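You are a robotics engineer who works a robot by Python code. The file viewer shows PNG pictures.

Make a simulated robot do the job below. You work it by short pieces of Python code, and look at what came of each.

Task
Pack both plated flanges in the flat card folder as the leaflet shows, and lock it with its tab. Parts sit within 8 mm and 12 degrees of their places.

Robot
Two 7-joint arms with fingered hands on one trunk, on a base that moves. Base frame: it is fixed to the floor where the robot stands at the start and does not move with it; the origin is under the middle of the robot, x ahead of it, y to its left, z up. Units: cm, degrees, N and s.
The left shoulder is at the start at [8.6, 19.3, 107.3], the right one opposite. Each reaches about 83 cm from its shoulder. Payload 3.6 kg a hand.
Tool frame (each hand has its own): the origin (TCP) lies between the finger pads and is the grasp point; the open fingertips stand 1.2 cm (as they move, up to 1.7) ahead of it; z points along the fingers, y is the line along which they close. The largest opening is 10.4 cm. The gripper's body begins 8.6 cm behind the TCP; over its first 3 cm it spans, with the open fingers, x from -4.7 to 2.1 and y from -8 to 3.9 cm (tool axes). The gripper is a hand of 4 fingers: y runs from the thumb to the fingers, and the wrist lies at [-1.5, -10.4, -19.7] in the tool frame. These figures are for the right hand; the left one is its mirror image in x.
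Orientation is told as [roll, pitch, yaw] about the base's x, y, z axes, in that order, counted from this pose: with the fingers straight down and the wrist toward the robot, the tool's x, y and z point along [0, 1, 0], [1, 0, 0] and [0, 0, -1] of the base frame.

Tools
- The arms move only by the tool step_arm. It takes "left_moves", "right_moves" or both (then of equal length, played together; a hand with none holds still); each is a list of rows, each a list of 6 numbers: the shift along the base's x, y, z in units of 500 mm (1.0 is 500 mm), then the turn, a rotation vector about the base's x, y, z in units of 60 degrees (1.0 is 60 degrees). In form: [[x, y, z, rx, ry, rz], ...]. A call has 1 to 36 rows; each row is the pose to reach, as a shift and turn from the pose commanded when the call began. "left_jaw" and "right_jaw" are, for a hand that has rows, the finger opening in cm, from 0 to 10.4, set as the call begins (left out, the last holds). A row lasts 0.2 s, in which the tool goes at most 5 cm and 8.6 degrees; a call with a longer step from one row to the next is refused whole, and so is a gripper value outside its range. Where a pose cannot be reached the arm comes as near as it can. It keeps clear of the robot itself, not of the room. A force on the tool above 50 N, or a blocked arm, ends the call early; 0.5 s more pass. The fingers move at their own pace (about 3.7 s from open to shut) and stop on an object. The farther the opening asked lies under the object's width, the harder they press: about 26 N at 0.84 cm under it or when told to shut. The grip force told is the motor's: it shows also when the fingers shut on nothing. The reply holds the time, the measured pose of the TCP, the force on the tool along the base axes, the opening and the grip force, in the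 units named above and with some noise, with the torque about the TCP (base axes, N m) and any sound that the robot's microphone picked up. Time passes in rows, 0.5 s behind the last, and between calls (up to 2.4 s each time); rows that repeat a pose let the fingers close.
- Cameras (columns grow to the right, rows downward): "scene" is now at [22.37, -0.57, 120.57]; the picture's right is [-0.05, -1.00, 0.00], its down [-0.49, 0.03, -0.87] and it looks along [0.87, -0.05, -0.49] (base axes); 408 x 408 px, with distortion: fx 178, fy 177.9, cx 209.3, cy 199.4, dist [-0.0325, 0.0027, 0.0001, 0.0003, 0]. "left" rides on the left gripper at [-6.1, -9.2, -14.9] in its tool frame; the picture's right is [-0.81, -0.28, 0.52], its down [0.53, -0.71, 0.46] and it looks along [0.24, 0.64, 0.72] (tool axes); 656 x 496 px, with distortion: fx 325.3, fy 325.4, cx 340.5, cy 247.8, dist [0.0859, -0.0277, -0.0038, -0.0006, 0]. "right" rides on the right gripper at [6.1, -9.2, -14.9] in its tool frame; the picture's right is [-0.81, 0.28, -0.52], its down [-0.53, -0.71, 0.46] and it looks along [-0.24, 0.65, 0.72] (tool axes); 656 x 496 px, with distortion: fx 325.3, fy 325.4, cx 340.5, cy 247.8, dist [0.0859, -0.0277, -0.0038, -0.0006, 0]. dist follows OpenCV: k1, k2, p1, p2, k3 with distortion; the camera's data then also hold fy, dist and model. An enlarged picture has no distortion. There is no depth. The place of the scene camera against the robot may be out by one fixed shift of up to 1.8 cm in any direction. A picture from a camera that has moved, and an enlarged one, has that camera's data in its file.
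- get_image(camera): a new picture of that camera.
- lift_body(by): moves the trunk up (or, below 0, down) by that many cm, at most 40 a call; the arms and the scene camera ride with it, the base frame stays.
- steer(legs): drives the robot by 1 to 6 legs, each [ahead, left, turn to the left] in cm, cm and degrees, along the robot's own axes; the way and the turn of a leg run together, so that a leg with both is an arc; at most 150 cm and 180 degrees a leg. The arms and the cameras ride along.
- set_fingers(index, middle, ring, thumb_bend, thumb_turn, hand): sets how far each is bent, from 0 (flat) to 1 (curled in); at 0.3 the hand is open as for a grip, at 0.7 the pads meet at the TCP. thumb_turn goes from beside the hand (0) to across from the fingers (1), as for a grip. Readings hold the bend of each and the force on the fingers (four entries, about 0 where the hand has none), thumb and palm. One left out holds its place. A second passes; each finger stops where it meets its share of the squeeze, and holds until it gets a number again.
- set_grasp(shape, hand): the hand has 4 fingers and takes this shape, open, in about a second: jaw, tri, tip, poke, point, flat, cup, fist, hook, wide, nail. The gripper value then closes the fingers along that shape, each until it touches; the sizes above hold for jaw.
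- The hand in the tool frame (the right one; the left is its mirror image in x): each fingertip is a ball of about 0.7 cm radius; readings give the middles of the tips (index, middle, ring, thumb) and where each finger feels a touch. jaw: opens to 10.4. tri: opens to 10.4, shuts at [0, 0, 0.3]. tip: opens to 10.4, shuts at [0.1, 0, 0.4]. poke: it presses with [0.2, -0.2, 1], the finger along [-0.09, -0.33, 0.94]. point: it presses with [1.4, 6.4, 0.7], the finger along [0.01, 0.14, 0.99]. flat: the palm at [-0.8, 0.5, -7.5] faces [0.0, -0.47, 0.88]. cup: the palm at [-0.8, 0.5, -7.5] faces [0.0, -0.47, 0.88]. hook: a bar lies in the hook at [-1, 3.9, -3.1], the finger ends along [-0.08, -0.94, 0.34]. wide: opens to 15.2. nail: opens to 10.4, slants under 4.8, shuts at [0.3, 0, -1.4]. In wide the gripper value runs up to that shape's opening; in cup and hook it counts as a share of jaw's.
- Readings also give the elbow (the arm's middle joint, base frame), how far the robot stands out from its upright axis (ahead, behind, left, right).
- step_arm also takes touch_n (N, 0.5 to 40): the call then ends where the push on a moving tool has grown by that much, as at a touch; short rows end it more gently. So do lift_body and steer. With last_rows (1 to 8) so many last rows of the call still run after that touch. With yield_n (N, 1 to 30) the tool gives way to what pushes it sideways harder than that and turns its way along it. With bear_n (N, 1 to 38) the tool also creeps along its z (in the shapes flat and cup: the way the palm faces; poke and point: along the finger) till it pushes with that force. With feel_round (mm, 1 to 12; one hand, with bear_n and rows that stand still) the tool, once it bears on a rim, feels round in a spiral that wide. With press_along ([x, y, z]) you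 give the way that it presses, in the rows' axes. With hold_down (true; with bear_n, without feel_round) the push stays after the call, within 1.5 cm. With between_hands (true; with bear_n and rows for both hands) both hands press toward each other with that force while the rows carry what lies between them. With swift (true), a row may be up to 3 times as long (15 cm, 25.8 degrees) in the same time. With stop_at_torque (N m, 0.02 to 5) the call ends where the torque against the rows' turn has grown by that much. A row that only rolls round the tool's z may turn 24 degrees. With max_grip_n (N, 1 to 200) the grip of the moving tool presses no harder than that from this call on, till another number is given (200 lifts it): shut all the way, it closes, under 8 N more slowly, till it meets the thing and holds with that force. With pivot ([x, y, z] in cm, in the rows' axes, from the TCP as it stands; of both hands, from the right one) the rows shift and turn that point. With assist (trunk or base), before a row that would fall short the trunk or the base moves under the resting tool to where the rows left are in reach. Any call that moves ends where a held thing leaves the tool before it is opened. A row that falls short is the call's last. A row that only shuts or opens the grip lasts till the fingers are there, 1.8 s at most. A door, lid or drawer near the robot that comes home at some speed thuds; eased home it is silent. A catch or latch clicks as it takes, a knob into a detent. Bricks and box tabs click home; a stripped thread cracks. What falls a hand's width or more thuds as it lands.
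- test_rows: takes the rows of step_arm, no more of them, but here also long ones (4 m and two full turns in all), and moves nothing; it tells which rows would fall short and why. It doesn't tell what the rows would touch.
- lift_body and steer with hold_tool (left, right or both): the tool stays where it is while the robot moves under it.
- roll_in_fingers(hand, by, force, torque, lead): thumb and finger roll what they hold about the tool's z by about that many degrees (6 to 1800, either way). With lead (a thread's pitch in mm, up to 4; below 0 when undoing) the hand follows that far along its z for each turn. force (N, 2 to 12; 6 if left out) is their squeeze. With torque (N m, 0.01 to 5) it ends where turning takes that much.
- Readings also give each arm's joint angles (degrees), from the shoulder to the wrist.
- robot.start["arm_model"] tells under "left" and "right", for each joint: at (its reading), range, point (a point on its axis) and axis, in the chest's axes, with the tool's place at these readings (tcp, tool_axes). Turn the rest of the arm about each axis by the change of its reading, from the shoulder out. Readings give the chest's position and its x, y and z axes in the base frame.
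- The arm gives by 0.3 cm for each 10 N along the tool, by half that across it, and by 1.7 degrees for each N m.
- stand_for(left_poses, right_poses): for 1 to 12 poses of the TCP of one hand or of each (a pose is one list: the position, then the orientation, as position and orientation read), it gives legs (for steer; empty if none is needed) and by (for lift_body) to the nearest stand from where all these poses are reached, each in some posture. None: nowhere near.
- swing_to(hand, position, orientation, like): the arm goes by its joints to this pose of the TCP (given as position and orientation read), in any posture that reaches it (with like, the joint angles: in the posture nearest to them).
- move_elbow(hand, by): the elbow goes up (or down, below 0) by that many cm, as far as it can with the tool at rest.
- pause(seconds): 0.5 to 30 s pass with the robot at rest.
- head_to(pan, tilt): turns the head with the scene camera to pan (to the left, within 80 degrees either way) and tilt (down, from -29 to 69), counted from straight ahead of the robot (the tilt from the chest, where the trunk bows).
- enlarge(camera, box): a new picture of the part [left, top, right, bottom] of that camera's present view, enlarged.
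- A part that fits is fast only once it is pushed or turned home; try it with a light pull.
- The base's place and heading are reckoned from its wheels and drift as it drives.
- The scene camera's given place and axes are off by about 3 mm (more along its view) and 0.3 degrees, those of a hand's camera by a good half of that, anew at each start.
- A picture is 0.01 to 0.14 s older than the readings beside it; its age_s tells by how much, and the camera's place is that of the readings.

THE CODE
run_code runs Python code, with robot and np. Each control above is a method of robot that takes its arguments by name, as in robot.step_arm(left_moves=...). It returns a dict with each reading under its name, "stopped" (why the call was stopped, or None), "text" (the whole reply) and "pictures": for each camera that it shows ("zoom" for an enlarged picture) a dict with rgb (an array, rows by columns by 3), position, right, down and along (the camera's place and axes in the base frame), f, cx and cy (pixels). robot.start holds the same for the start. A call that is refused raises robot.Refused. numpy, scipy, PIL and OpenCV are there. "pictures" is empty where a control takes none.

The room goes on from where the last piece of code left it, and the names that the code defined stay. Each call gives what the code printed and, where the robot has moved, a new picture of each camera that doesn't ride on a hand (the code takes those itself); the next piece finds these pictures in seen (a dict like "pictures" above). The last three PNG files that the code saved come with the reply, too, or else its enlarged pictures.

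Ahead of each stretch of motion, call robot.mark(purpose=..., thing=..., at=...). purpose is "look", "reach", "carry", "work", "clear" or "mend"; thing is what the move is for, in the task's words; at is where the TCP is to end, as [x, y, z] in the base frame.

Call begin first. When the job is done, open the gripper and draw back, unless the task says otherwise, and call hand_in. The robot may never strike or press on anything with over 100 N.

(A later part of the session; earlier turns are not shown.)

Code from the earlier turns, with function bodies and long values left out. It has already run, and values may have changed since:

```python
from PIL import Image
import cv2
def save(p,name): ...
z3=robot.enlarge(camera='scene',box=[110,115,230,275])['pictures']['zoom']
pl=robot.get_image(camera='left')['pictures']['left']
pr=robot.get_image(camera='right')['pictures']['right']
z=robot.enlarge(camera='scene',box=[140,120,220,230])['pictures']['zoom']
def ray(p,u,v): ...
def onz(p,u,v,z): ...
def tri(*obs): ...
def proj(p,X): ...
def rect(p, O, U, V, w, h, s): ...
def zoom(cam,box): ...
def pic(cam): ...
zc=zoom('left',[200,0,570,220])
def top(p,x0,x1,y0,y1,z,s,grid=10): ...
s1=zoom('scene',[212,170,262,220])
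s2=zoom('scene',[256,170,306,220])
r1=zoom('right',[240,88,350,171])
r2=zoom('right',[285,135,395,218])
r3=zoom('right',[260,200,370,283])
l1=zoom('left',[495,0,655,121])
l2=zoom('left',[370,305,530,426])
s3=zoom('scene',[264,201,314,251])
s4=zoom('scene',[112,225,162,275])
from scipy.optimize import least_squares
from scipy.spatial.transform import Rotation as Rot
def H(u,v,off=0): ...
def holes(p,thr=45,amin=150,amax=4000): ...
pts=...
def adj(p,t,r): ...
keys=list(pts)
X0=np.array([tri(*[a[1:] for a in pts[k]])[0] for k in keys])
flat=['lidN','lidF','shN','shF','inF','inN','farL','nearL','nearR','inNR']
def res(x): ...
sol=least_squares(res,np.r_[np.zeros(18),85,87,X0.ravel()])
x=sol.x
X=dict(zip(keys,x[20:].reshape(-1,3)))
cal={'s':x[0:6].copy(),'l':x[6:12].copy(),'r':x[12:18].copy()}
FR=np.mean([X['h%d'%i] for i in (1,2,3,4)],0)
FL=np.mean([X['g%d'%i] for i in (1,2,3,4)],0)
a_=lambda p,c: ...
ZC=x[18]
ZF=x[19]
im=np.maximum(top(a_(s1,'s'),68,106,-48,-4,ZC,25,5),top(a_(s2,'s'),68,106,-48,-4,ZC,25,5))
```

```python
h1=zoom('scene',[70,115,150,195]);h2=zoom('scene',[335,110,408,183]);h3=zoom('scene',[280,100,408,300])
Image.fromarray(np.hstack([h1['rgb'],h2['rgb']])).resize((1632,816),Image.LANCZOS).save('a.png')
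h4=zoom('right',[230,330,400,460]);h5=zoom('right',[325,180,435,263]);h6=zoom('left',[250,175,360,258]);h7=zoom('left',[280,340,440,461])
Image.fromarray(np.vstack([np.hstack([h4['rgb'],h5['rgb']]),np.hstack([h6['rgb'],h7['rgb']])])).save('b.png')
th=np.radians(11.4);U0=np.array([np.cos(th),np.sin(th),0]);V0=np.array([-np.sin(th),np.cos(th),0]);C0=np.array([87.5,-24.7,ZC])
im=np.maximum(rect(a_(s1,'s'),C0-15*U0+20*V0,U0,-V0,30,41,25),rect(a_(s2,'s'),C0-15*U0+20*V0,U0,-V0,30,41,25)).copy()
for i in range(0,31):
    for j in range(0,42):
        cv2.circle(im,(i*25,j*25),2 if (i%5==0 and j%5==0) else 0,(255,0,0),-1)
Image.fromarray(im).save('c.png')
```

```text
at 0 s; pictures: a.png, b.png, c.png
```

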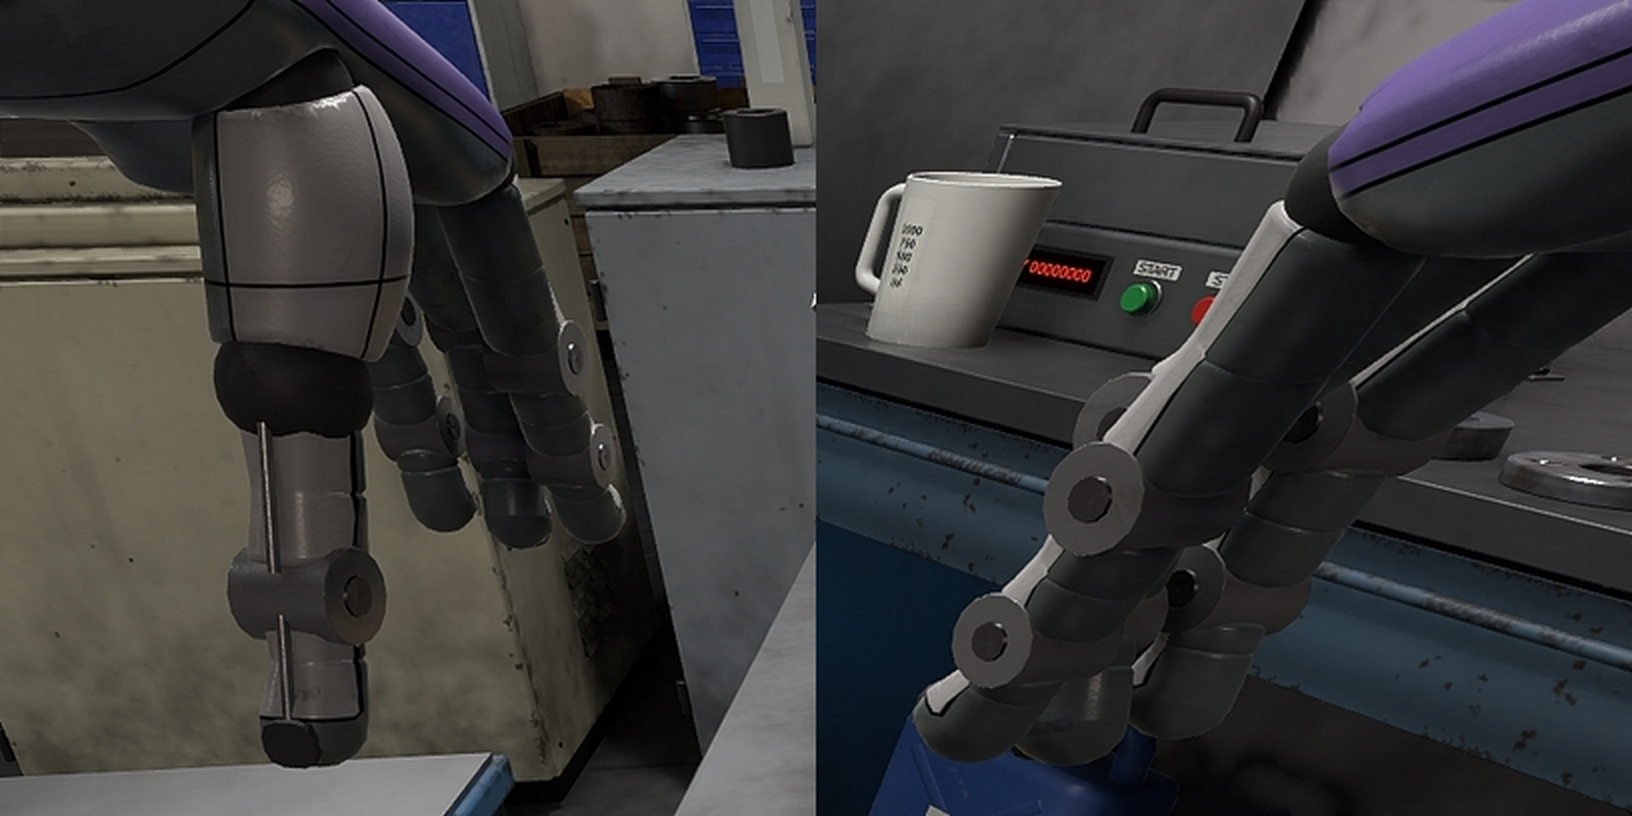

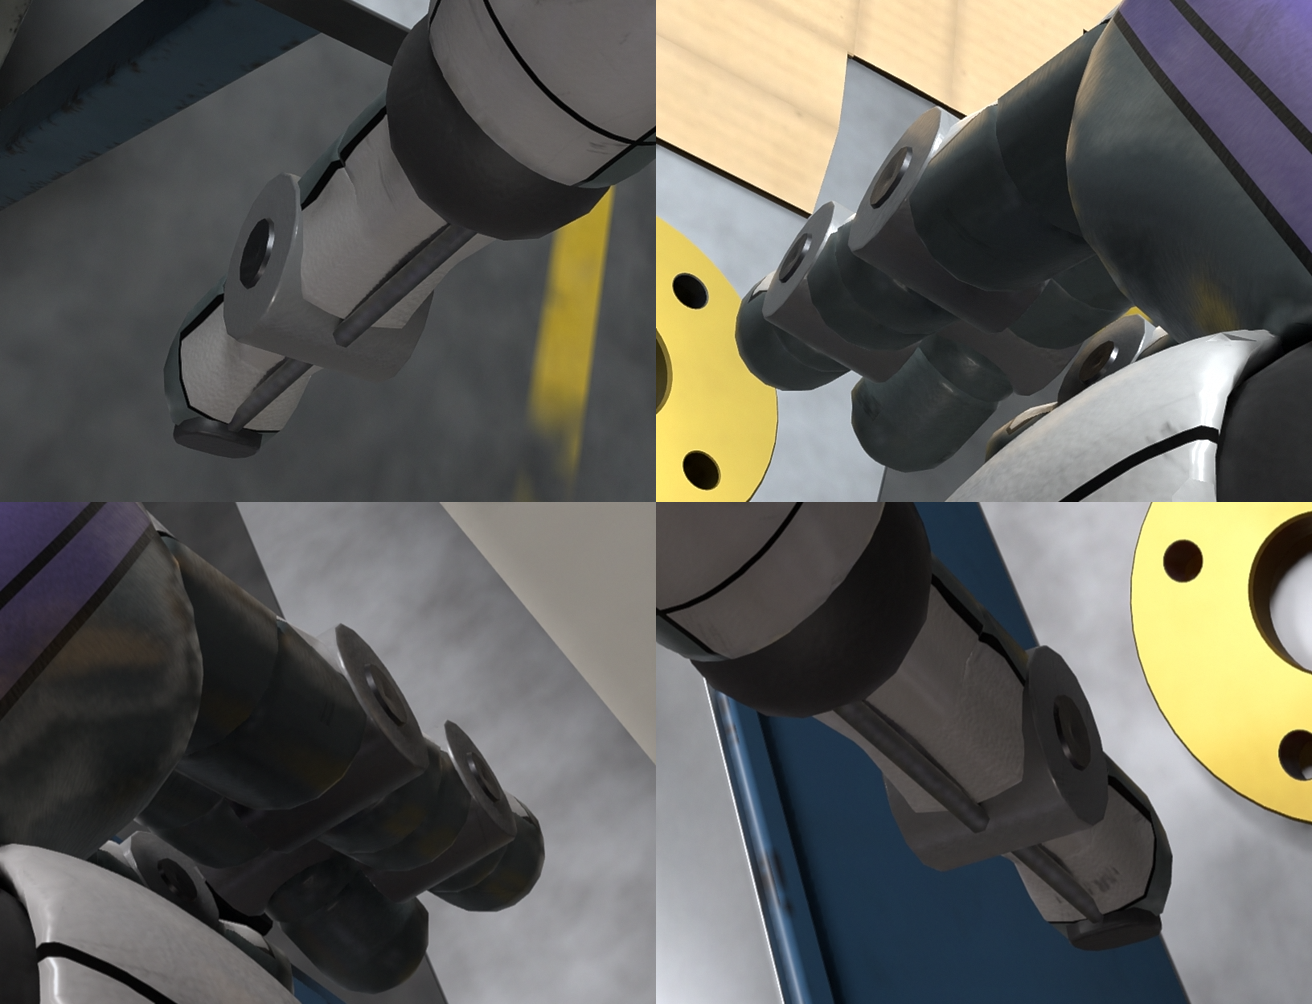

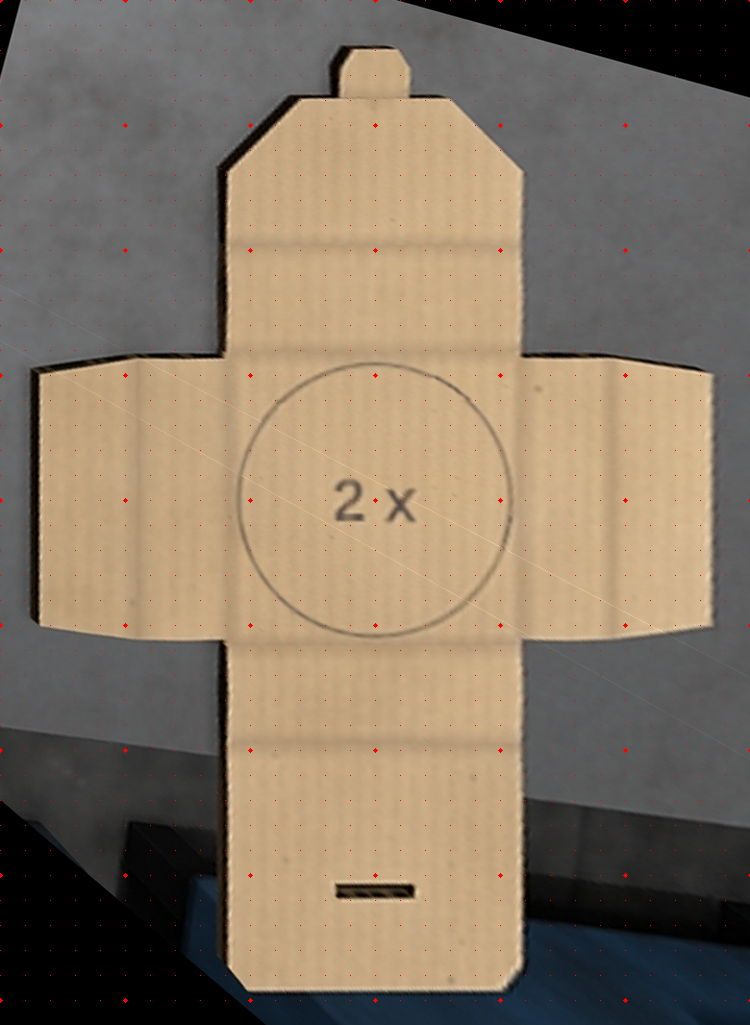

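```python
R0=np.array([[0,1,0],[1,0,0],[0,0,-1.]]).T
def RofO(o): return Rot.from_euler('xyz',o,degrees=True).as_matrix()@R0
def OofR(R): return Rot.from_matrix(R@R0.T).as_euler('xyz',degrees=True)
S=robot.start
def totool(S,h,P): return RofO(S[h+'_orientation']).T@(np.array(P)-S[h+'_position'])
def fromtool(S,h,P): return np.array(P)@RofO(S[h+'_orientation']).T+S[h+'_position']
for n,h,o in [('DIP','right',[(a_(h2,'s'),*H(990,640,816)),(h5,795-656,255)]),('PIP','right',[(a_(h2,'s'),*H(1090,498,816)),(h5,891-656,175)]),
  ('IP','left',[(a_(h1,'s'),*H(357,595)),(h7,1071-656,731-502)]),('nail','left',[(a_(h1,'s'),*H(290,742)),(h7,1115-656,935-502)]),('MP','left',[(a_(h1,'s'),*H(295,385)),(h7,815-656,595-502)])]:
    P,e=tri(*o);print(n,totool(S,h,P),e)
AM=S['arm_model']
def fk(h,q,cp,ca):
    m=AM[h];R=np.eye(3);t=np.zeros(3);P=[]
    for i in range(7):
        p=np.array(m['point'][i]);P.append(R@p+t)
        Ri=Rot.from_rotvec(np.array(m['axis'][i])*np.radians(q[i]-m['at'][i])).as_matrix()
        t=t+R@(p-Ri@p);R=R@Ri
    Cx=np.array(ca).T
    return Cx@(R@np.array(m['tcp'])+t)+cp,Cx@R@np.array(m['tool_axes']).T,np.array(P)@Cx.T+cp
for h in('left','right'):print(fk(h,S[h+'_joint angles'],np.array(S['chest position']),S['chest axes']))
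print(robot.test_rows(left_moves=[[1.4/50,0,-21.5/50,0,0,0]],right_moves=[[23.5/50,-2.4/50,-23.7/50,0,0,0]])['text'])
print(robot.stand_for(left_poses=[[87.5,-24.7,88,0,0,-20]],right_poses=[[87.5,-24.7,86,0,0,10]]))
```

```text
DIP [ 1.89  4.84 -1.46] [0.07, 0.07]
PIP [ 2.08  4.   -3.79] [0.08, 0.08]
IP [-1.23 -5.5  -2.12] [0.03, 0.03]
nail [-0.14 -6.84 -0.04] [0.03, 0.03]
MP [-0.78 -4.63 -5.44] [0.02, 0.02]
(array([ 55.73,  16.9 , 107.06]), array([[-0.,  1.,  0.],
       [ 1.,  0.,  0.],
       [ 0.,  0., -1.]]), array([[  8.7 ,  12.44, 107.27],
       [  8.7 ,  19.24, 107.27],
       [ 16.29,  24.61, 106.18],
       [ 35.36,  35.63, 105.74],
       [ 40.32,  30.96, 112.6 ],
       [ 45.27,  18.38, 126.78],
       [ 48.59,  18.38, 122.38]]))
(array([ 41.29, -25.55, 109.26]), array([[ 0.,  1., -0.],
       [ 1., -0., -0.],
       [-0., -0., -1.]]), array([[  8.7 , -12.48, 107.27],
       [  8.7 , -19.28, 107.27],
       [ 12.83, -27.67, 107.  ],
       [ 24.08, -46.54, 108.71],
       [ 27.59, -41.42, 116.11],
       [ 30.85, -27.02, 128.98],
       [ 34.15, -27.03, 124.59]]))
every row is in reach
left fingertips at the last pose, as now bent (base frame): [[62.9, 16.3, 85.2], [63.0, 18.0, 85.1], [63.1, 19.7, 85.5], [51.2, 16.9, 85.3]]
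right fingertips at the last pose, as now bent (base frame): [[70.5, -27.3, 85.3], [70.6, -29.0, 85.2], [70.6, -30.7, 85.6], [58.8, -27.9, 85.4]]
{'stopped': None, 'text': 'legs: [[30.0, -15.0, 0.0]]\nby: 0.0', 'legs': [[30.0, -15.0, 0.0]], 'by': 0.0, 'pictures': {}}
at 0 s; pictures: scene
```

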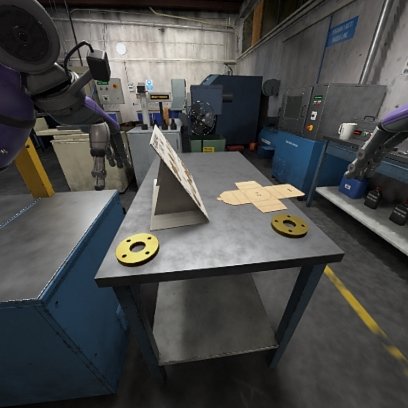

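```python
from scipy.interpolate import PchipInterpolator, CubicSpline
CMD={h:(np.array(S[h+'_position'],float),RofO(S[h+'_orientation'])) for h in('left','right')}
def sync(h,r=None):
    r=r or S;CMD[h]=(np.array(r[h+'_position'],float),RofO(r[h+'_orientation']))
def asR(o): 
    o=np.array(o,float);return o if o.shape==(3,3) else RofO(o)
def mkrows(W,v=3.5,w=7.0,ease=True,hold=0,lin=False):
    # W: {hand:[(pos,ori),...]} equal numbers of waypoints
    D={}
    for h,wp in W.items():
        p0,R_=CMD[h];d=[np.zeros(6)]
        for p,o in wp:
            rv=d[-1][3:] if o is None else Rot.from_matrix(asR(o)@R_.T).as_rotvec(degrees=True)
            d.append(np.r_[np.array(p,float)-p0,rv])
        D[h]=np.array(d)
    seg=np.max([np.maximum(np.linalg.norm(np.diff(d[:,:3],axis=0),axis=1)/v,np.linalg.norm(np.diff(d[:,3:],axis=0),axis=1)/w) for d in D.values()],0)+1e-4
    T=np.r_[0,np.cumsum(seg)];n=max(1,int(np.ceil(T[-1]-0.01)))
    while True:
        s=np.arange(1,n+1)/n
        if ease and n>3: s=s-0.6*np.sin(2*np.pi*s)/(2*np.pi)
        out={h:(np.stack([np.interp(s*T[-1],T,d[:,i]) for i in range(6)],1) if lin else PchipInterpolator(T,d)(s*T[-1])) for h,d in D.items()}
        ok=True
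        for r in out.values():
            df=np.diff(np.vstack([np.zeros(6),r]),axis=0)
            if np.linalg.norm(df[:,:3],axis=1).max()>4.9 or np.linalg.norm(df[:,3:],axis=1).max()>8.4: ok=False
        if ok:break
        n+=1
    return {h:np.vstack([r]+[r[-1:]]*hold) for h,r in out.items()}
def sc(r): return (r/np.array([50,50,50,60,60,60.])).tolist()
def show(r,hs=('left','right')):
    print('t',r['time'],'stopped:',r['stopped'],[l for l in r['text'].split('\n') if 'sound' in l or 'heard' in l or 'short' in l])
    for h in hs:
        print(h,'pos',r[h+'_position'],'ori',r[h+'_orientation'],'F',r[h+'_contact_force'],'T',r[h+'_wrist_torque'],'w',r[h+'_width'],'g',r[h+'_grip_force'],'ff',r[h+'_finger forces'])
        print('   tips',r[h+'_fingertips'],'bend',r[h+'_bend']);print('   q',r[h+'_joint angles'],'elbow',r[h+'_elbow'])
        for k in r:
            if k.startswith(h) and k not in robot.start: print('   ',k,r[k])
    for k in r:
        if not k.startswith(('left','right')) and k not in robot.start: print('   ',k,r[k])
def test(W,**k):
    R_=mkrows(W,**k);t=robot.test_rows(**{h+'_moves':sc(r) for h,r in R_.items()})['text'];print(len(list(R_.values())[0]),'rows:',t);return 'every row is in reach' in t
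def go(W,v=3.5,w=7.0,ease=True,hold=0,lin=False,quiet=False,**kw):
    global S
    R_=mkrows(W,v,w,ease,hold,lin)
    S=robot.step_arm(**{h+'_moves':sc(r) for h,r in R_.items()},**kw)
    for h,r in R_.items():
        if S['stopped'] or 'bear_n' in kw or 'yield_n' in kw: sync(h)
        else:
            CMD[h]=(CMD[h][0]+r[-1,:3],Rot.from_rotvec(r[-1,3:],degrees=True).as_matrix()@CMD[h][1])
            if np.linalg.norm(CMD[h][0]-S[h+'_position'])>0.8: print('!! off',h,CMD[h][0])
    if not quiet: show(S,list(W))
    return S
ZT=84.5
oL=[0,0,-55];oR=[0,0,20]
gL=FL-RofO(oL)@[-0.1,-3.7,0];gR=FR-RofO(oR)@[0.1,-3.7,0]
gL[2]=gR[2]=ZT+6.5
W={'left':[([56.5,16.3,99],[0,0,-35]),(gL,oL)],'right':[([60,-26.3,99],[0,0,14]),(gR,oR)]}
print(gL,gR)
if test(W):
    robot.mark(purpose='reach',thing='plated flanges',at=[gL[0],gL[1],86.2])
    go(W,left_jaw=5.3,right_jaw=5.3)
    pl2=pic('left');pr2=pic('right');save(pl2,'a.png');save(pr2,'b.png')
```

```text
[59.39 13.69 91.  ] [ 68.26 -26.72  91.  ]
11 rows: right hand would fall short: row 11 (row 11: joint 7 at its end (1 is at the shoulder); short by 1.2 cm and 1.0 degrees; another posture of the arm reaches the last pose; with assist the robot looks for a place from which the rows are in reach)
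left fingertips at the last pose, as now bent (base frame): [[62.1, 8.6, 90.6], [63.6, 9.5, 90.5], [65.0, 10.4, 90.9], [55.9, 18.5, 90.7]]
right fingertips at the last pose, as now bent (base frame): [[73.5, -24.1, 90.7], [74.2, -25.7, 90.6], [74.8, -27.3, 91.0], [62.7, -28.7, 90.8]]
at 0 s; pictures: scene
```

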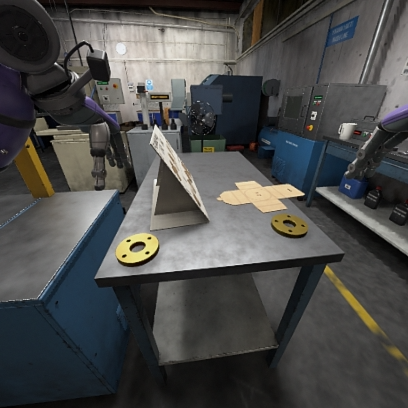

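```python
def rodr(a,t):
    K=np.array([[0,-a[2],a[1]],[a[2],0,-a[0]],[-a[1],a[0],0]]);return np.eye(3)+np.sin(t)*K+(1-np.cos(t))*K@K
AMn={h:{k:np.array(v,float) for k,v in AM[h].items()} for h in AM}
for h in AMn: AMn[h]['axis']/=np.linalg.norm(AMn[h]['axis'],axis=1)[:,None]
def fk(h,q,cp,ca):
    m=AMn[h];R=np.eye(3);t=np.zeros(3);P=[]
    for i in range(7):
        p=m['point'][i];P.append(R@p+t);Ri=rodr(m['axis'][i],np.radians(q[i]-m['at'][i]));t=t+R@(p-Ri@p);R=R@Ri
    Cx=np.array(ca).T
    return Cx@(R@m['tcp']+t)+cp,Cx@R@m['tool_axes'].T,np.array(P)@Cx.T+cp
def ik(h,p,o,q0,cp,ca,wt=0.004):
    Rt=asR(o);rg=AMn[h]['range'];q0=np.clip(q0,rg[:,0]+.1,rg[:,1]-.1)
    def f(q):
        P,R,_=fk(h,q,cp,ca);return np.r_[P-p,0.3*Rot.from_matrix(R@Rt.T).as_rotvec(degrees=True),wt*(q-q0)*[1,2,1,1,.5,.5,.5]]
    s=least_squares(f,q0,bounds=(rg[:,0],rg[:,1]));return s.x,np.linalg.norm(s.fun[:6]),fk(h,s.x,cp,ca)[2][3]
cp=np.array(S['chest position']);ca=S['chest axes']
qA=np.array([100,45,-39,90,57,-90,45.]);qB=np.array([100,45,-39,90,-123,90,-135.])
for p in ([68,-27,86],[52,-12,86],[52,0,90],[40,0,86],[66,0,86]):
  for o in ([0,0,-30],[0,0,0],[0,0,45],[0,0,90],[0,0,120],[0,-40,0],[0,-40,45],[0,-30,90]):
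    q,e,el=ik('right',np.array(p,float),o,qA,cp,ca);print(p,o,q.round(),round(e,2),el.round())
```

```text
[68, -27, 86] [0, 0, -30] [100.  37. -52.  80.  34. -89.  58.] 0.0 [ 33. -36.  98.]
[68, -27, 86] [0, 0, 0] [ 97.  42. -47.  80.  49. -75.  26.] 0.0 [ 32. -38.  98.]
[68, -27, 86] [0, 0, 45] [102.  38. -43.  58.  79. -76. -37.] 0.01 [ 33. -37.  99.]
[68, -27, 86] [0, 0, 90] [119.  20. -41.  12.  78. -95. -99.] 1.96 [ 39. -28. 107.]
[68, -27, 86] [0, 0, 120] [ 120.   18.  -44.   11.   74. -104. -124.] 4.66 [ 39. -27. 107.]
[68, -27, 86] [0, -40, 0] [ 68.  51. -38. 104.   3. -41.  59.] 0.0 [ 22. -43.  91.]
[68, -27, 86] [0, -40, 45] [ 74.  44. -22.  68. 112. -51. -65.] 0.01 [ 26. -40.  91.]
[68, -27, 86] [0, -30, 90] [ 111.   27.  -33.   11.  102.  -97. -103.] 4.2 [ 37. -32. 103.]
[52, -12, 86] [0, 0, -30] [ 102.   35.  -67.  119.   39. -115.   95.] 0.01 [ 34. -35.  98.]
[52, -12, 86] [0, 0, 0] [ 91.  41. -54. 124.  40. -98.  62.] 0.0 [ 31. -38.  95.]
[52, -12, 86] [0, 0, 45] [ 86.  47. -45. 115.  67. -77.   9.] 0.0 [ 28. -41.  95.]
[52, -12, 86] [0, 0, 90] [ 92.  40. -45.  95.  94. -87. -45.] 0.0 [ 31. -38.  96.]
[52, -12, 86] [0, 0, 120] [  99.   32.  -50.   80.  101. -103.  -74.] 0.0 [ 34. -34.  97.]
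[52, -12, 86] [0, -40, 0] [ 68.  48. -62. 139. -20. -81.  73.] 0.0 [ 23. -41.  89.]
[52, -12, 86] [0, -40, 45] [ 61.  67. -43. 124.  55. -13.  11.] 0.01 [ 17. -47.  96.]
[52, -12, 86] [0, -30, 90] [ 77.  43. -33.  88. 116. -77. -66.] 0.0 [ 27. -39.  91.]
[52, 0, 90] [0, 0, -30] [ 120.   15.  -81.  106.   53. -115.  110.] 0.01 [ 40. -25. 105.]
[52, 0, 90] [0, 0, 0] [ 107.   22.  -67.  114.   43. -106.   75.] 0.0 [ 38. -28.  99.]
[52, 0, 90] [0, 0, 45] [103.  31. -59. 112.  62. -81.  26.] 0.0 [ 35. -33.  98.]
[52, 0, 90] [0, 0, 90] [104.  27. -56.  93.  91. -82. -31.] 0.0 [ 36. -31.  99.]
[52, 0, 90] [0, 0, 120] [108.  18. -58.  75. 102. -97. -63.] 0.01 [ 38. -27. 100.]
[52, 0, 90] [0, -40, 0] [  88.   24.  -76.  131.  -18. -102.   73.] 0.01 [ 33. -29.  90.]
[52, 0, 90] [0, -40, 45] [ 74.  46. -52. 129.  27. -38.  35.] 0.0 [ 25. -40.  91.]
[52, 0, 90] [0, -30, 90] [ 87.  35. -45.  94. 110. -64. -50.] 0.0 [ 31. -35.  93.]
[40, 0, 86] [0, 0, -30] [ 126.   13.  -95.  128.   67. -115.  141.] 0.01 [ 40. -23. 108.]
[40, 0, 86] [0, 0, 0] [ 107.   22.  -79.  137.   44. -115.   99.] 0.01 [ 37. -28.  99.]
[40, 0, 86] [0, 0, 45] [ 93.  35. -62. 137.  52. -88.  44.] 0.0 [ 33. -35.  95.]
[40, 0, 86] [0, 0, 90] [ 93.  36. -57. 123.  83. -78. -13.] 0.0 [ 32. -36.  95.]
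[40, 0, 86] [0, 0, 120] [ 96.  30. -58. 110.  99. -88. -45.] 0.0 [ 34. -33.  95.]
[40, 0, 86] [0, -40, 0] [  72.   20.  -88.  144.  -44. -115.   66.] 0.01 [ 27. -27.  83.]
[40, 0, 86] [0, -40, 45] [ 55.  54. -54. 144.   1. -34.  49.] 1.53 [ 18. -43.  89.]
[40, 0, 86] [0, -30, 90] [ 70.  46. -43. 122. 101. -54. -41.] 0.0 [ 24. -40.  90.]
[66, 0, 86] [0, 0, -30] [110.   5. -70.  69.  32. -99.  82.] 0.01 [ 39. -19. 101.]
[66, 0, 86] [0, 0, 0] [108.  14. -67.  79.  39. -84.  56.] 0.01 [ 39. -24. 100.]
[66, 0, 86] [0, 0, 45] [107.  19. -62.  71.  66. -68.   1.] 0.01 [ 38. -27.  99.]
[66, 0, 86] [0, 0, 90] [114.   3. -54.  31.  88. -84. -68.] 0.04 [ 40. -19. 103.]
[66, 0, 86] [0, 0, 120] [ 119.   -6.  -46.   11.   81.  -95. -103.] 2.76 [ 40. -14. 107.]
[66, 0, 86] [0, -40, 0] [ 90.  21. -72. 101. -14. -75.  76.] 0.0 [ 34. -28.  91.]
[66, 0, 86] [0, -40, 45] [ 87.  35. -60.  92.  53. -20.   7.] 0.0 [ 31. -35.  92.]
[66, 0, 86] [0, -30, 90] [105.  10. -45.  30. 112. -80. -84.] 0.04 [ 39. -23.  99.]
at 0 s; pictures: none, as the robot has not moved
```

```python
q0=np.array(S['right_joint angles'])
for tgt in ([68.26,-26.72,94],[66,-26.7,100]):
    q1,e,el=ik('right',np.array(tgt),oR,qA,cp,ca);print(q1,e)
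    for s in np.linspace(0,1,9):
        P,R,J=fk('right',q0+(q1-q0)*s,cp,ca);print('  ',P,R[:,2])
```

```text
[106.64  40.08 -43.42  71.31  64.   -80.16  -0.77] 0.0035352913861958156
   [ 41.29 -25.55 109.26] [-0. -0. -1.]
   [ 40.78 -13.78 112.81] [-0.21  0.57 -0.8 ]
   [ 39.78  -7.16 123.04] [-0.43  0.89 -0.18]
   [ 43.7   -8.73 135.26] [-0.35  0.75  0.56]
   [ 54.   -16.84 141.78] [0.1  0.25 0.96]
   [ 66.77 -26.32 137.44] [ 0.64 -0.26  0.72]
   [ 75.53 -31.88 123.43] [ 0.88 -0.48  0.  ]
   [ 75.89 -31.4  106.42] [ 0.61 -0.33 -0.72]
   [ 68.26 -26.72  94.  ] [ 0. -0. -1.]
[111.43  41.11 -40.88  75.21  65.18 -88.43   1.85] 0.003020348656883005
   [ 41.29 -25.55 109.26] [-0. -0. -1.]
   [ 40.57 -13.46 113.48] [-0.19  0.58 -0.79]
   [ 38.93  -6.91 124.55] [-0.42  0.89 -0.17]
   [ 42.05  -9.02 137.61] [-0.36  0.72  0.59]
   [ 51.73 -17.76 144.83] [0.07 0.2  0.98]
   [ 64.24 -27.41 141.07] [ 0.61 -0.32  0.72]
   [ 73.07 -32.54 127.7 ] [ 0.86 -0.51 -0.01]
   [ 73.57 -31.44 111.51] [ 0.61 -0.32 -0.72]
   [ 66.  -26.7 100. ] [ 0. -0. -1.]
at 0 s; pictures: none, as the robot has not moved
```

```python
tgt=[66,-26.7,99]
q1,e,el=ik('right',np.array(tgt),oR,qA,cp,ca)
robot.mark(purpose='reach',thing='plated flange',at=[gR[0],gR[1],86.2])
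try:
    S=robot.swing_to(hand='right',position=tgt,orientation=oR,like=q1.tolist());show(S);sync('right')
except robot.Refused as e: print('refused',e)
```

```text
t 6.1 stopped: None []
left pos [55.77, 16.86, 107.1] ori [0.0, 0.0, 0.0] F [-0.5, -0.2, 0.0] T [-0.01, -0.04, -0.02] w 10.39 g 0.1 ff [0.0, 0.0, 0.1, 0.1, 0.0, 0.1]
   tips [[-0.57, 5.86, 0.31], [1.08, 5.91, 0.38], [2.83, 5.97, -0.06], [0.02, -6.0, 0.18]] bend [0.3, 0.3, 0.3, 0.3, 0.97]
   q [115.8, 35.0, -39.1, 104.3, 57.1, -115.1, 45.2] elbow [35.39, 35.49, 105.84]
right pos [65.94, -26.85, 99.15] ori [0.0, -0.2, 19.9] F [0.0, -0.1, -0.2] T [0.0, -0.02, -0.01] w 10.36 g 0.1 ff [0.0, 0.0, 0.0, 0.0, 0.1, 0.0]
   tips [[0.59, 5.81, 0.27], [-1.16, 5.95, 0.4], [-2.82, 6.02, -0.04], [0.02, -5.85, 0.26]] bend [0.3, 0.3, 0.3, 0.3, 0.97]
   q [110.3, 42.1, -41.9, 76.1, 65.8, -86.6, 2.3] elbow [32.88, -38.91, 103.53]
at 6 s; pictures: scene
```

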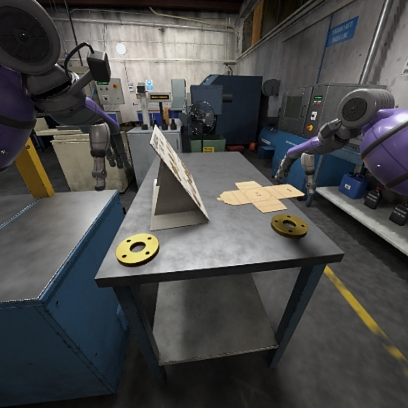

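```python
pr1=pic('right');save(pr1,'c.png')
W={'left':[([56.5,16.3,99],[0,0,-35]),(gL,oL)],'right':[([67.5,-26.75,95],oR),(gR,oR)]}
if test(W):
    robot.mark(purpose='reach',thing='plated flanges',at=[gL[0],gL[1],86.2])
    go(W,left_jaw=5.3,right_jaw=5.3)
    pl2=pic('left');pr2=pic('right');save(pl2,'a.png');save(pr2,'b.png')
```

```text
11 rows: every row is in reach
left fingertips at the last pose, as now bent (base frame): [[62.1, 8.6, 90.6], [63.6, 9.5, 90.5], [65.0, 10.4, 90.9], [55.9, 18.5, 90.7]]
right fingertips at the last pose, as now bent (base frame): [[73.6, -24.0, 90.5], [74.2, -25.6, 90.4], [74.9, -27.1, 90.8], [62.8, -28.6, 90.7]]
t 8.7 stopped: None []
left pos [59.15, 13.6, 90.8] ori [-0.2, 0.1, -54.8] F [1.2, 0.9, 0.1] T [-0.01, -0.01, 0.03] w 5.3 g 0.0 ff [0.0, 0.0, 0.1, 0.0, 0.0, 0.0]
   tips [[-0.63, 3.26, 0.44], [1.07, 3.36, 0.34], [2.67, 3.42, -0.05], [-0.03, -3.51, 0.34]] bend [0.5, 0.49, 0.5, 0.5, 1.0]
   q [97.7, 38.3, -42.8, 91.4, 77.2, -82.9, -14.2] elbow [32.62, 36.79, 97.9]
    left joints allow a turn about the tool's z of [80.0, -190.0]
right pos [68.33, -26.45, 90.96] ori [0.2, 0.2, 19.8] F [0.9, 0.0, -0.8] T [0.02, 0.0, 0.0] w 5.27 g 0.2 ff [0.1, 0.0, 0.1, 0.0, 0.1, 0.0]
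   tips [[0.61, 3.27, 0.41], [-1.07, 3.29, 0.39], [-2.72, 3.39, 0.01], [0.01, -3.59, 0.29]] bend [0.5, 0.5, 0.49, 0.5, 1.0]
   q [102.8, 40.1, -43.0, 71.7, 62.9, -77.2, -1.0] elbow [32.86, -37.64, 99.9]
    right joints allow a turn about the tool's z of [120.0, -40.0]
at 9 s; pictures: scene, c.png, a.png, b.png
```

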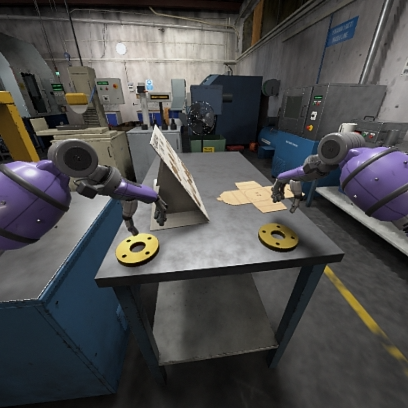

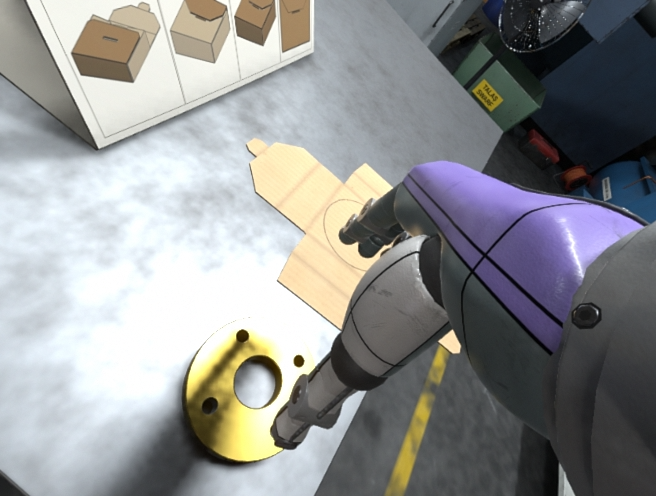

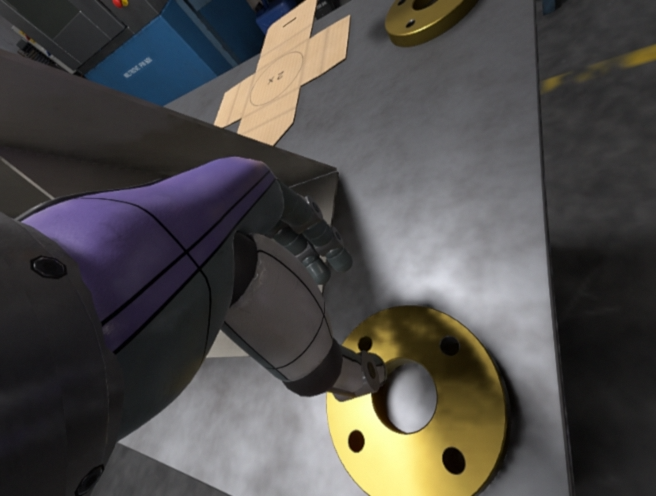

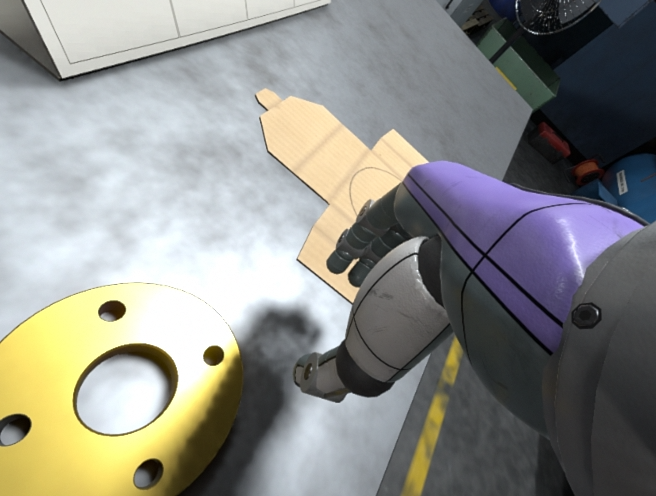

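```python
hl=[(365,344),(450,345.5),(454,460.5),(356,441)];hr=[(112,310.5),(213.5,355.5),(148,473.5),(14,430)]
def sq(p,hs,z):
    P=np.array([onz(p,*h,z) for h in hs]);c=P.mean(0);print(z,c,np.linalg.norm(P-c,axis=1),np.degrees(np.arctan2(*(P-c)[:,1::-1].T))%90);return c
for z_ in (85.9,86.15,86.4):
    sq(pl2,hl,z_);sq(l2,[(331.1,76.8),(160.8,199),(281.5,396.5),(474.5,265.5)],z_);sq(pr2,hr,z_);sq(r3,[(236,121),(421,172),(432,351),(237,307)],z_);print()
print(S['robot x, y, heading'],S['chest position'],CMD)
```

```text
85.9 [57.13 16.65 85.9 ] [3.98 3.99 3.98 3.98] [52.83 52.5  52.78 52.48]
85.9 [57.44 16.66 85.9 ] [3.98 3.98 3.98 3.97] [52.75 52.6  52.83 52.56]
85.9 [ 59.83 -22.24  85.9 ] [3.92 3.88 3.88 3.84] [66.78 66.57 66.21 67.26]
85.9 [ 64.75 -27.83  85.9 ] [3.96 3.96 3.96 3.96] [68.13 68.29 68.13 68.31]

86.15 [57.02 16.66 86.15] [3.93 3.94 3.93 3.93] [52.83 52.5  52.78 52.48]
86.15 [57.36 16.62 86.15] [3.95 3.95 3.95 3.94] [52.75 52.6  52.83 52.56]
86.15 [ 59.8  -22.27  86.15] [3.87 3.83 3.83 3.8 ] [66.78 66.57 66.21 67.26]
86.15 [ 64.54 -27.78  86.15] [3.94 3.93 3.94 3.93] [68.13 68.29 68.13 68.31]

86.4 [56.92 16.67 86.4 ] [3.88 3.89 3.88 3.88] [52.83 52.5  52.78 52.48]
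86.4 [57.29 16.57 86.4 ] [3.93 3.92 3.92 3.92] [52.75 52.6  52.83 52.56]
86.4 [ 59.77 -22.29  86.4 ] [3.82 3.79 3.78 3.75] [66.78 66.57 66.21 67.26]
86.4 [ 64.32 -27.72  86.4 ] [3.91 3.9  3.91 3.9 ] [68.13 68.29 68.13 68.31]

[0.16, -0.04, 0.4] [6.92, 0.01, 108.41] {'left': (array([59.39, 13.69, 91.  ]), array([[ 0.82,  0.57,  0.  ],
       [ 0.57, -0.82,  0.  ],
       [ 0.  ,  0.  , -1.  ]])), 'right': (array([ 68.26, -26.72,  91.  ]), array([[-0.34,  0.94, -0.  ],
       [ 0.94,  0.34,  0.  ],
       [ 0.  , -0.  , -1.  ]]))}
at 9 s; pictures: none, as the robot has not moved
```

```python
print([onz(pr1,*h,86.15) for h in [(243,336),(299,361),(209.5,405.5)]])
pr3=pic('right');s5=zoom('scene',[205,160,315,270]);save(pr3,'a.png')
Image.fromarray(top(a_(s5,'s'),48,106,-48,-2,ZC,15,5)).save('b.png')
print(onz(pr3,297,260,ZC),onz(pr3,269,153,ZC),X['nearL'],X['shN'])
```

```text
[array([ 66.22, -24.34,  86.15]), array([ 68.4 , -29.36,  86.15]), array([ 61.14, -26.45,  86.15])]
[ 72.88 -22.51  84.79] [ 78.55 -13.48  84.79] [ 73.29 -22.39  84.79] [ 79.04 -12.98  84.8 ]
at 9 s; pictures: a.png, b.png
```

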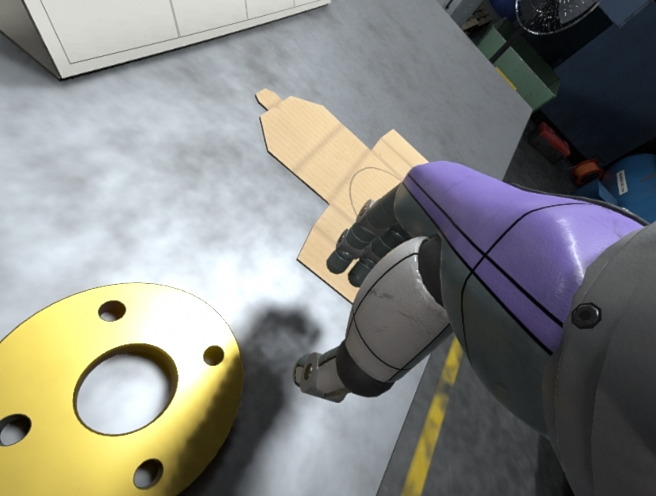

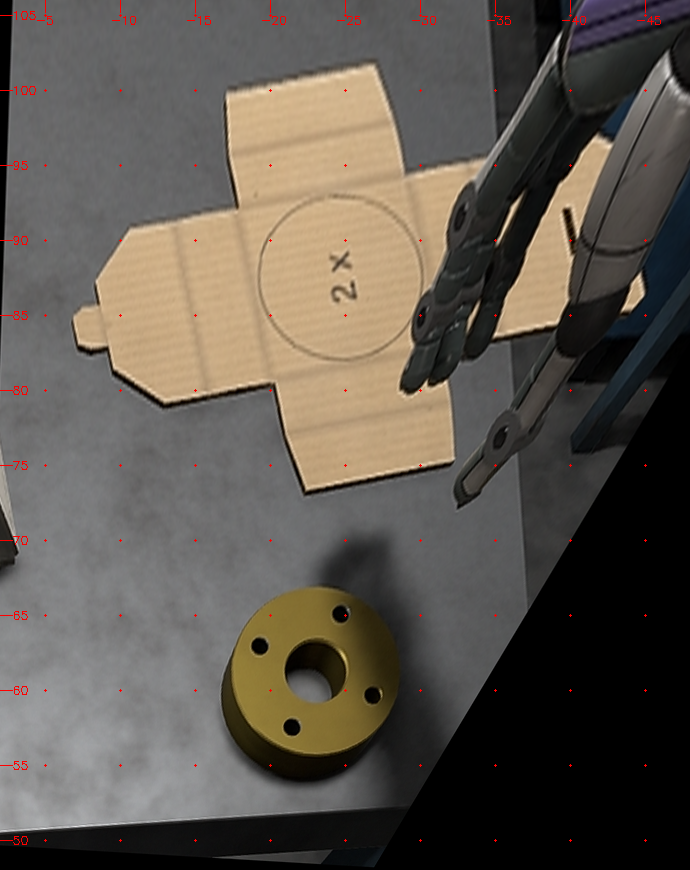

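```python
FR=np.array([59.85,-22.3,86.1]);FL=np.array([57.2,16.68,86.1])
gL=FL-RofO(oL)@[-0.1,-3.7,0];gR=FR-RofO(oR)@[0.1,-3.7,0];gL[2]=gR[2]=88.0
robot.mark(purpose='reach',thing='plated flanges',at=[gR[0],gR[1],85.8])
go({'left':[(gL+[0,0,1.5],oL),(gL,oL)],'right':[(gR+[1,-1,1.5],oR),(gR,oR)]},v=2.0)
pl2=pic('left');pr2=pic('right')
def draw(p,P,col=(255,0,0),im=None,r=1):
    im=np.ascontiguousarray(p['rgb']).copy() if im is None else im
    for u,v in proj(p,P):cv2.circle(im,(int(round(u)),int(round(v))),r,col,-1)
    return im
def circ(c,r,n=48): a=np.linspace(0,2*np.pi,n,endpoint=False);return np.array(c)+r*np.c_[np.cos(a),np.sin(a),0*a]
Image.fromarray(np.hstack([draw(pl2,np.vstack([circ(FL,5.37),circ(FL,2.05,16)])),draw(pr2,np.vstack([circ(FR,5.37),circ(FR,2.05,16)]))])).save('a.png')
```

```text
t 10.5 stopped: None []
left pos [59.27, 13.75, 87.91] ori [-0.2, 0.0, -54.7] F [-0.2, 0.4, -0.2] T [0.0, -0.01, -0.01] w 5.3 g 0.1 ff [0.1, 0.0, 0.0, 0.0, 0.0, 0.1]
   tips [[-0.63, 3.26, 0.44], [1.07, 3.36, 0.34], [2.67, 3.42, -0.05], [-0.03, -3.51, 0.34]] bend [0.5, 0.49, 0.5, 0.5, 1.0]
   q [94.1, 38.7, -43.2, 91.5, 75.7, -79.8, -15.6] elbow [31.73, 37.3, 96.26]
    left joints allow a turn about the tool's z of [80.0, -200.0]
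right pos [63.4, -21.04, 87.75] ori [0.1, 0.2, 19.8] F [-0.6, -0.3, 0.4] T [0.0, 0.02, -0.02] w 5.27 g 0.1 ff [0.1, 0.0, 0.0, 0.0, 0.0, 0.0]
   tips [[0.61, 3.27, 0.41], [-1.07, 3.29, 0.39], [-2.72, 3.39, 0.01], [0.01, -3.59, 0.29]] bend [0.5, 0.5, 0.5, 0.5, 1.0]
   q [94.1, 43.1, -43.7, 91.6, 58.3, -77.8, 14.0] elbow [30.62, -38.98, 97.27]
    right joints allow a turn about the tool's z of [140.0, -80.0]
at 11 s; pictures: scene, a.png
```

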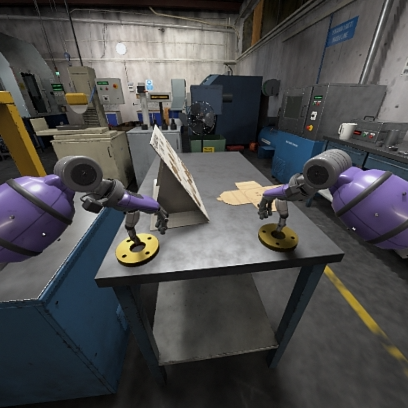

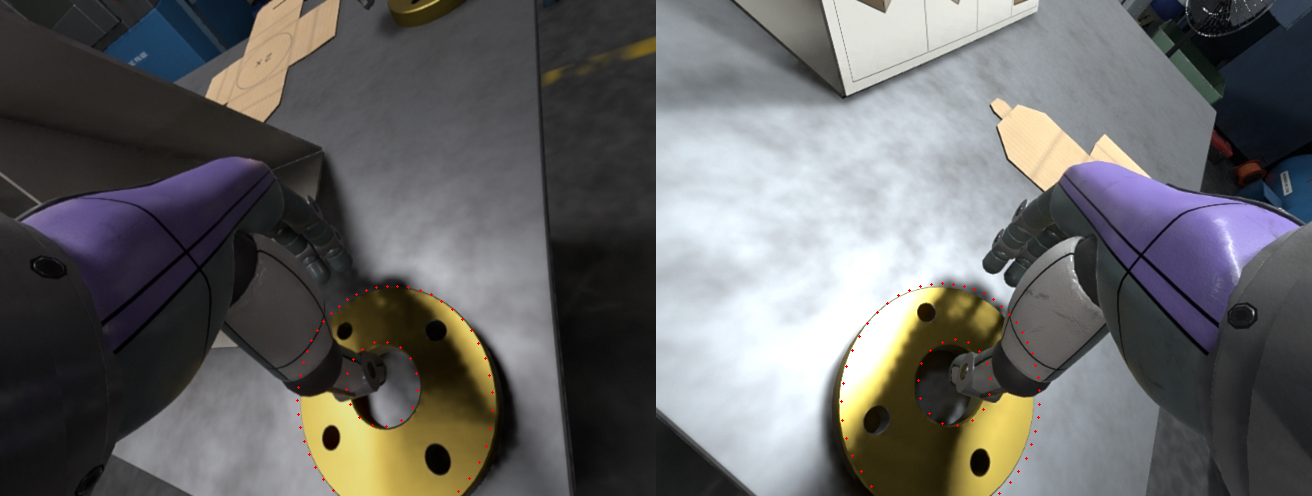

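```python
go({'left':[([gL[0],gL[1],85.3],oL)],'right':[([gR[0],gR[1],85.45],oR)]},v=0.4,ease=False,touch_n=3)
print(S['text'][:400])
```

```text
t 12.4 stopped: None []
left pos [59.31, 13.67, 85.21] ori [-0.2, 0.0, -54.7] F [-0.6, 0.3, 0.3] T [-0.04, -0.03, 0.01] w 5.3 g 0.0 ff [0.2, 0.0, 0.0, 0.0, 0.0, 0.0]
   tips [[-0.57, 3.42, 0.44], [1.07, 3.36, 0.34], [2.67, 3.42, -0.05], [-0.03, -3.51, 0.34]] bend [0.5, 0.49, 0.5, 0.5, 1.0]
   q [91.0, 38.9, -43.6, 91.4, 74.4, -77.0, -17.0] elbow [31.19, 37.32, 94.98]
    left joints allow a turn about the tool's z of [90.0, -200.0]
right pos [63.44, -20.88, 85.36] ori [0.2, 0.2, 19.8] F [0.5, 0.2, 0.0] T [0.02, 0.01, 0.03] w 5.27 g 0.1 ff [0.0, 0.1, 0.1, 0.0, 0.0, 0.0]
   tips [[0.61, 3.27, 0.41], [-1.07, 3.29, 0.39], [-2.72, 3.39, 0.01], [0.01, -3.59, 0.29]] bend [0.5, 0.5, 0.5, 0.5, 1.0]
   q [91.2, 43.1, -44.1, 91.3, 57.0, -74.9, 13.7] elbow [30.04, -39.25, 95.81]
    right joints allow a turn about the tool's z of [140.0, -80.0]
time: 12.4
left_position: [59.31, 13.67, 85.21]
left_orientation: [-0.2, 0.0, -54.7]
left_contact_force: [-0.6, 0.3, 0.3]
left_wrist_torque: [-0.04, -0.03, 0.01]
left_width: 5.3
left_grip_force: 0.0
left_shape: jaw
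left_bend: [0.5, 0.49, 0.5, 0.5, 1.0]
left_finger forces: [0.2, 0.0, 0.0, 0.0, 0.0, 0.0]
left_fingertips: [[-0.57, 3.42, 0.44], [1.07, 3.36, 0.34], [2.67, 3.42, -0.05], [-0.03, -3.51, 0
at 12 s; pictures: scene
```

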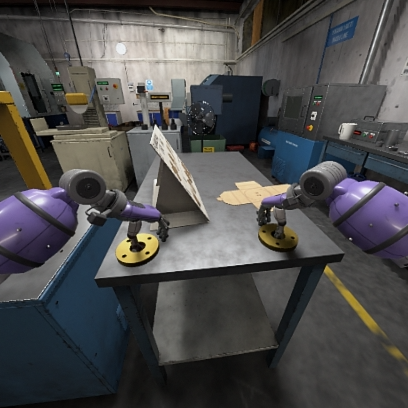

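```python
ZT=84.1
go({'left':[([gL[0],gL[1],85.42],oL)],'right':[([gR[0],gR[1],85.42],oR)]},hold=5,left_jaw=1.5,right_jaw=1.5)
pl3=pic('left');pr3=pic('right')
Image.fromarray(np.hstack([pl3['rgb'],pr3['rgb']])).save('a.png')
```

```text
t 13.9 stopped: None []
left pos [59.21, 13.65, 85.32] ori [-0.2, 0.0, -54.8] F [-1.2, 0.0, 1.2] T [-0.03, -0.01, -0.09] w 2.64 g 26.3 ff [13.9, 7.9, 1.8, 0.1, 23.0, 0.1]
   tips [[-0.54, 2.12, 0.4], [1.14, 2.22, 0.43], [2.76, 1.78, 0.14], [-0.02, -2.16, 0.3]] bend [0.59, 0.59, 0.62, 0.59, 1.0]
   q [91.2, 38.8, -43.6, 91.2, 74.5, -77.1, -17.1] elbow [31.05, 37.14, 95.32]
    left_mean force [-0.73, -0.1, 0.26]
    left_touch [[-0.45, 1.64, 0.39], [1.0, 1.76, 0.36], [2.43, 1.28, 0.12], [-0.08, -1.67, 0.23]]
    left joints allow a turn about the tool's z of [90.0, -200.0]
right pos [63.58, -20.94, 85.32] ori [0.3, 0.2, 20.2] F [1.5, 0.7, -0.3] T [0.02, 0.04, 0.16] w 2.48 g 25.7 ff [15.0, 8.2, 2.8, 0.1, 25.2, 0.0]
   tips [[0.44, 2.03, 0.4], [-1.18, 2.08, 0.34], [-2.86, 1.7, 0.0], [-0.12, -2.2, 0.3]] bend [0.59, 0.59, 0.63, 0.58, 1.0]
   q [91.3, 43.0, -44.1, 90.9, 57.1, -74.8, 13.3] elbow [30.13, -38.85, 96.07]
    right_mean force [0.83, 0.03, 0.31]
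    right_touch [[0.5, 1.72, 0.37], [-0.94, 1.61, 0.47], [-2.62, 1.17, -0.05], [-0.04, -1.72, 0.23]]
    right joints allow a turn about the tool's z of [140.0, -80.0]
at 14 s; pictures: scene, a.png
```

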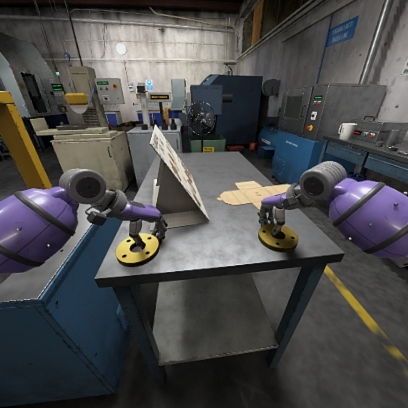

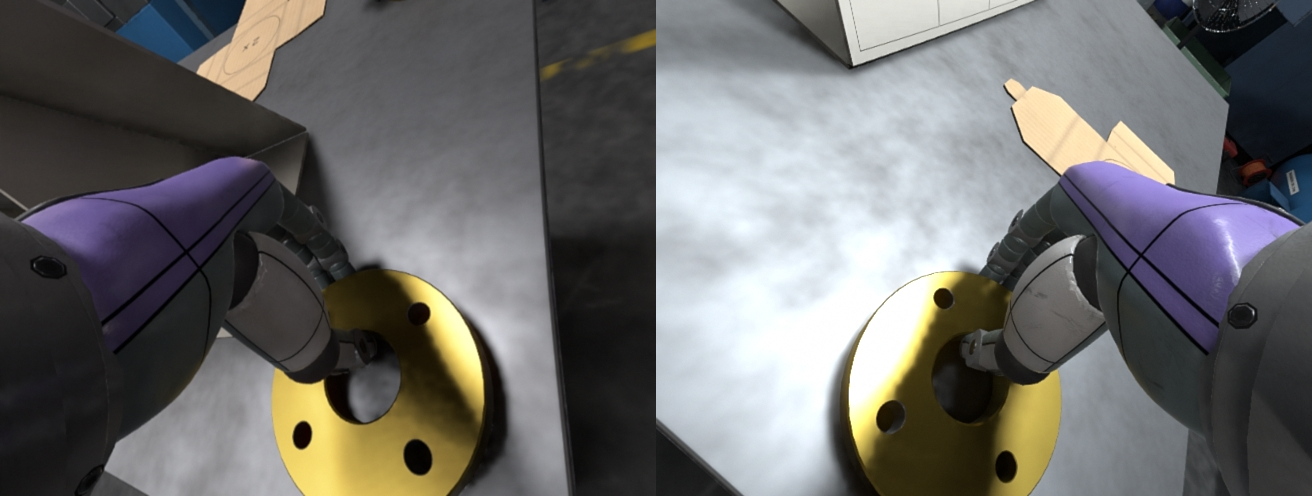

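```python
Sg=S
robot.mark(purpose='carry',thing='plated flanges',at=[87.5,-24.7,86])
go({'left':[([gL[0],gL[1],89.5],oL)],'right':[([gR[0],gR[1],89.5],oR)]},v=0.8,hold=0)
pl4=pic('left');pr4=pic('right')
Image.fromarray(np.hstack([pl4['rgb'],pr4['rgb']])).save('a.png')
Image.fromarray(np.hstack([zoom('scene',[100,195,180,275])['rgb'],zoom('scene',[240,185,320,265])['rgb']])).save('b.png')
```

```text
t 15.4 stopped: stopped in row 6 (left hand): the held thing left the tool; the commanded pose is now the measured one []
left pos [59.37, 13.67, 89.24] ori [-0.2, 0.0, -54.7] F [0.2, 0.8, 0.0] T [0.03, 0.01, 0.03] w 1.24 g 0.0 ff [0.0, 0.0, 0.0, 0.0, 0.1, 0.0]
   tips [[-0.58, 1.29, 0.39], [1.08, 1.25, 0.42], [2.69, 1.47, -0.05], [-0.1, -1.18, 0.15]] bend [0.66, 0.65, 0.65, 0.65, 1.0]
   q [95.6, 38.3, -42.4, 91.4, 76.2, -81.6, -15.1] elbow [32.18, 36.82, 97.13]
    left joints allow a turn about the tool's z of [80.0, -200.0]
right pos [63.31, -20.99, 89.35] ori [0.0, -0.1, 20.1] F [-1.2, -0.5, -8.7] T [0.12, -0.38, -0.02] w 2.25 g 23.5 ff [13.7, 6.8, 1.3, 0.0, 24.2, 0.0]
   tips [[0.68, 2.02, 0.4], [-1.13, 1.99, 0.44], [-2.73, 1.44, -0.05], [0.15, -2.31, 0.29]] bend [0.6, 0.61, 0.66, 0.58, 1.0]
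   q [95.3, 42.9, -42.8, 92.1, 58.6, -79.7, 14.0] elbow [30.78, -39.15, 97.5]
    right_touch [[0.69, 1.58, 0.51], [-1.05, 1.51, 0.41], [-2.63, 0.88, -0.08], [0.15, -1.92, 0.33]]
    right joints allow a turn about the tool's z of [140.0, -80.0]
    stopped in row 6 (left hand) the held thing left the tool; the commanded pose is now the measured one
at 15 s; pictures: scene, a.png, b.png
```

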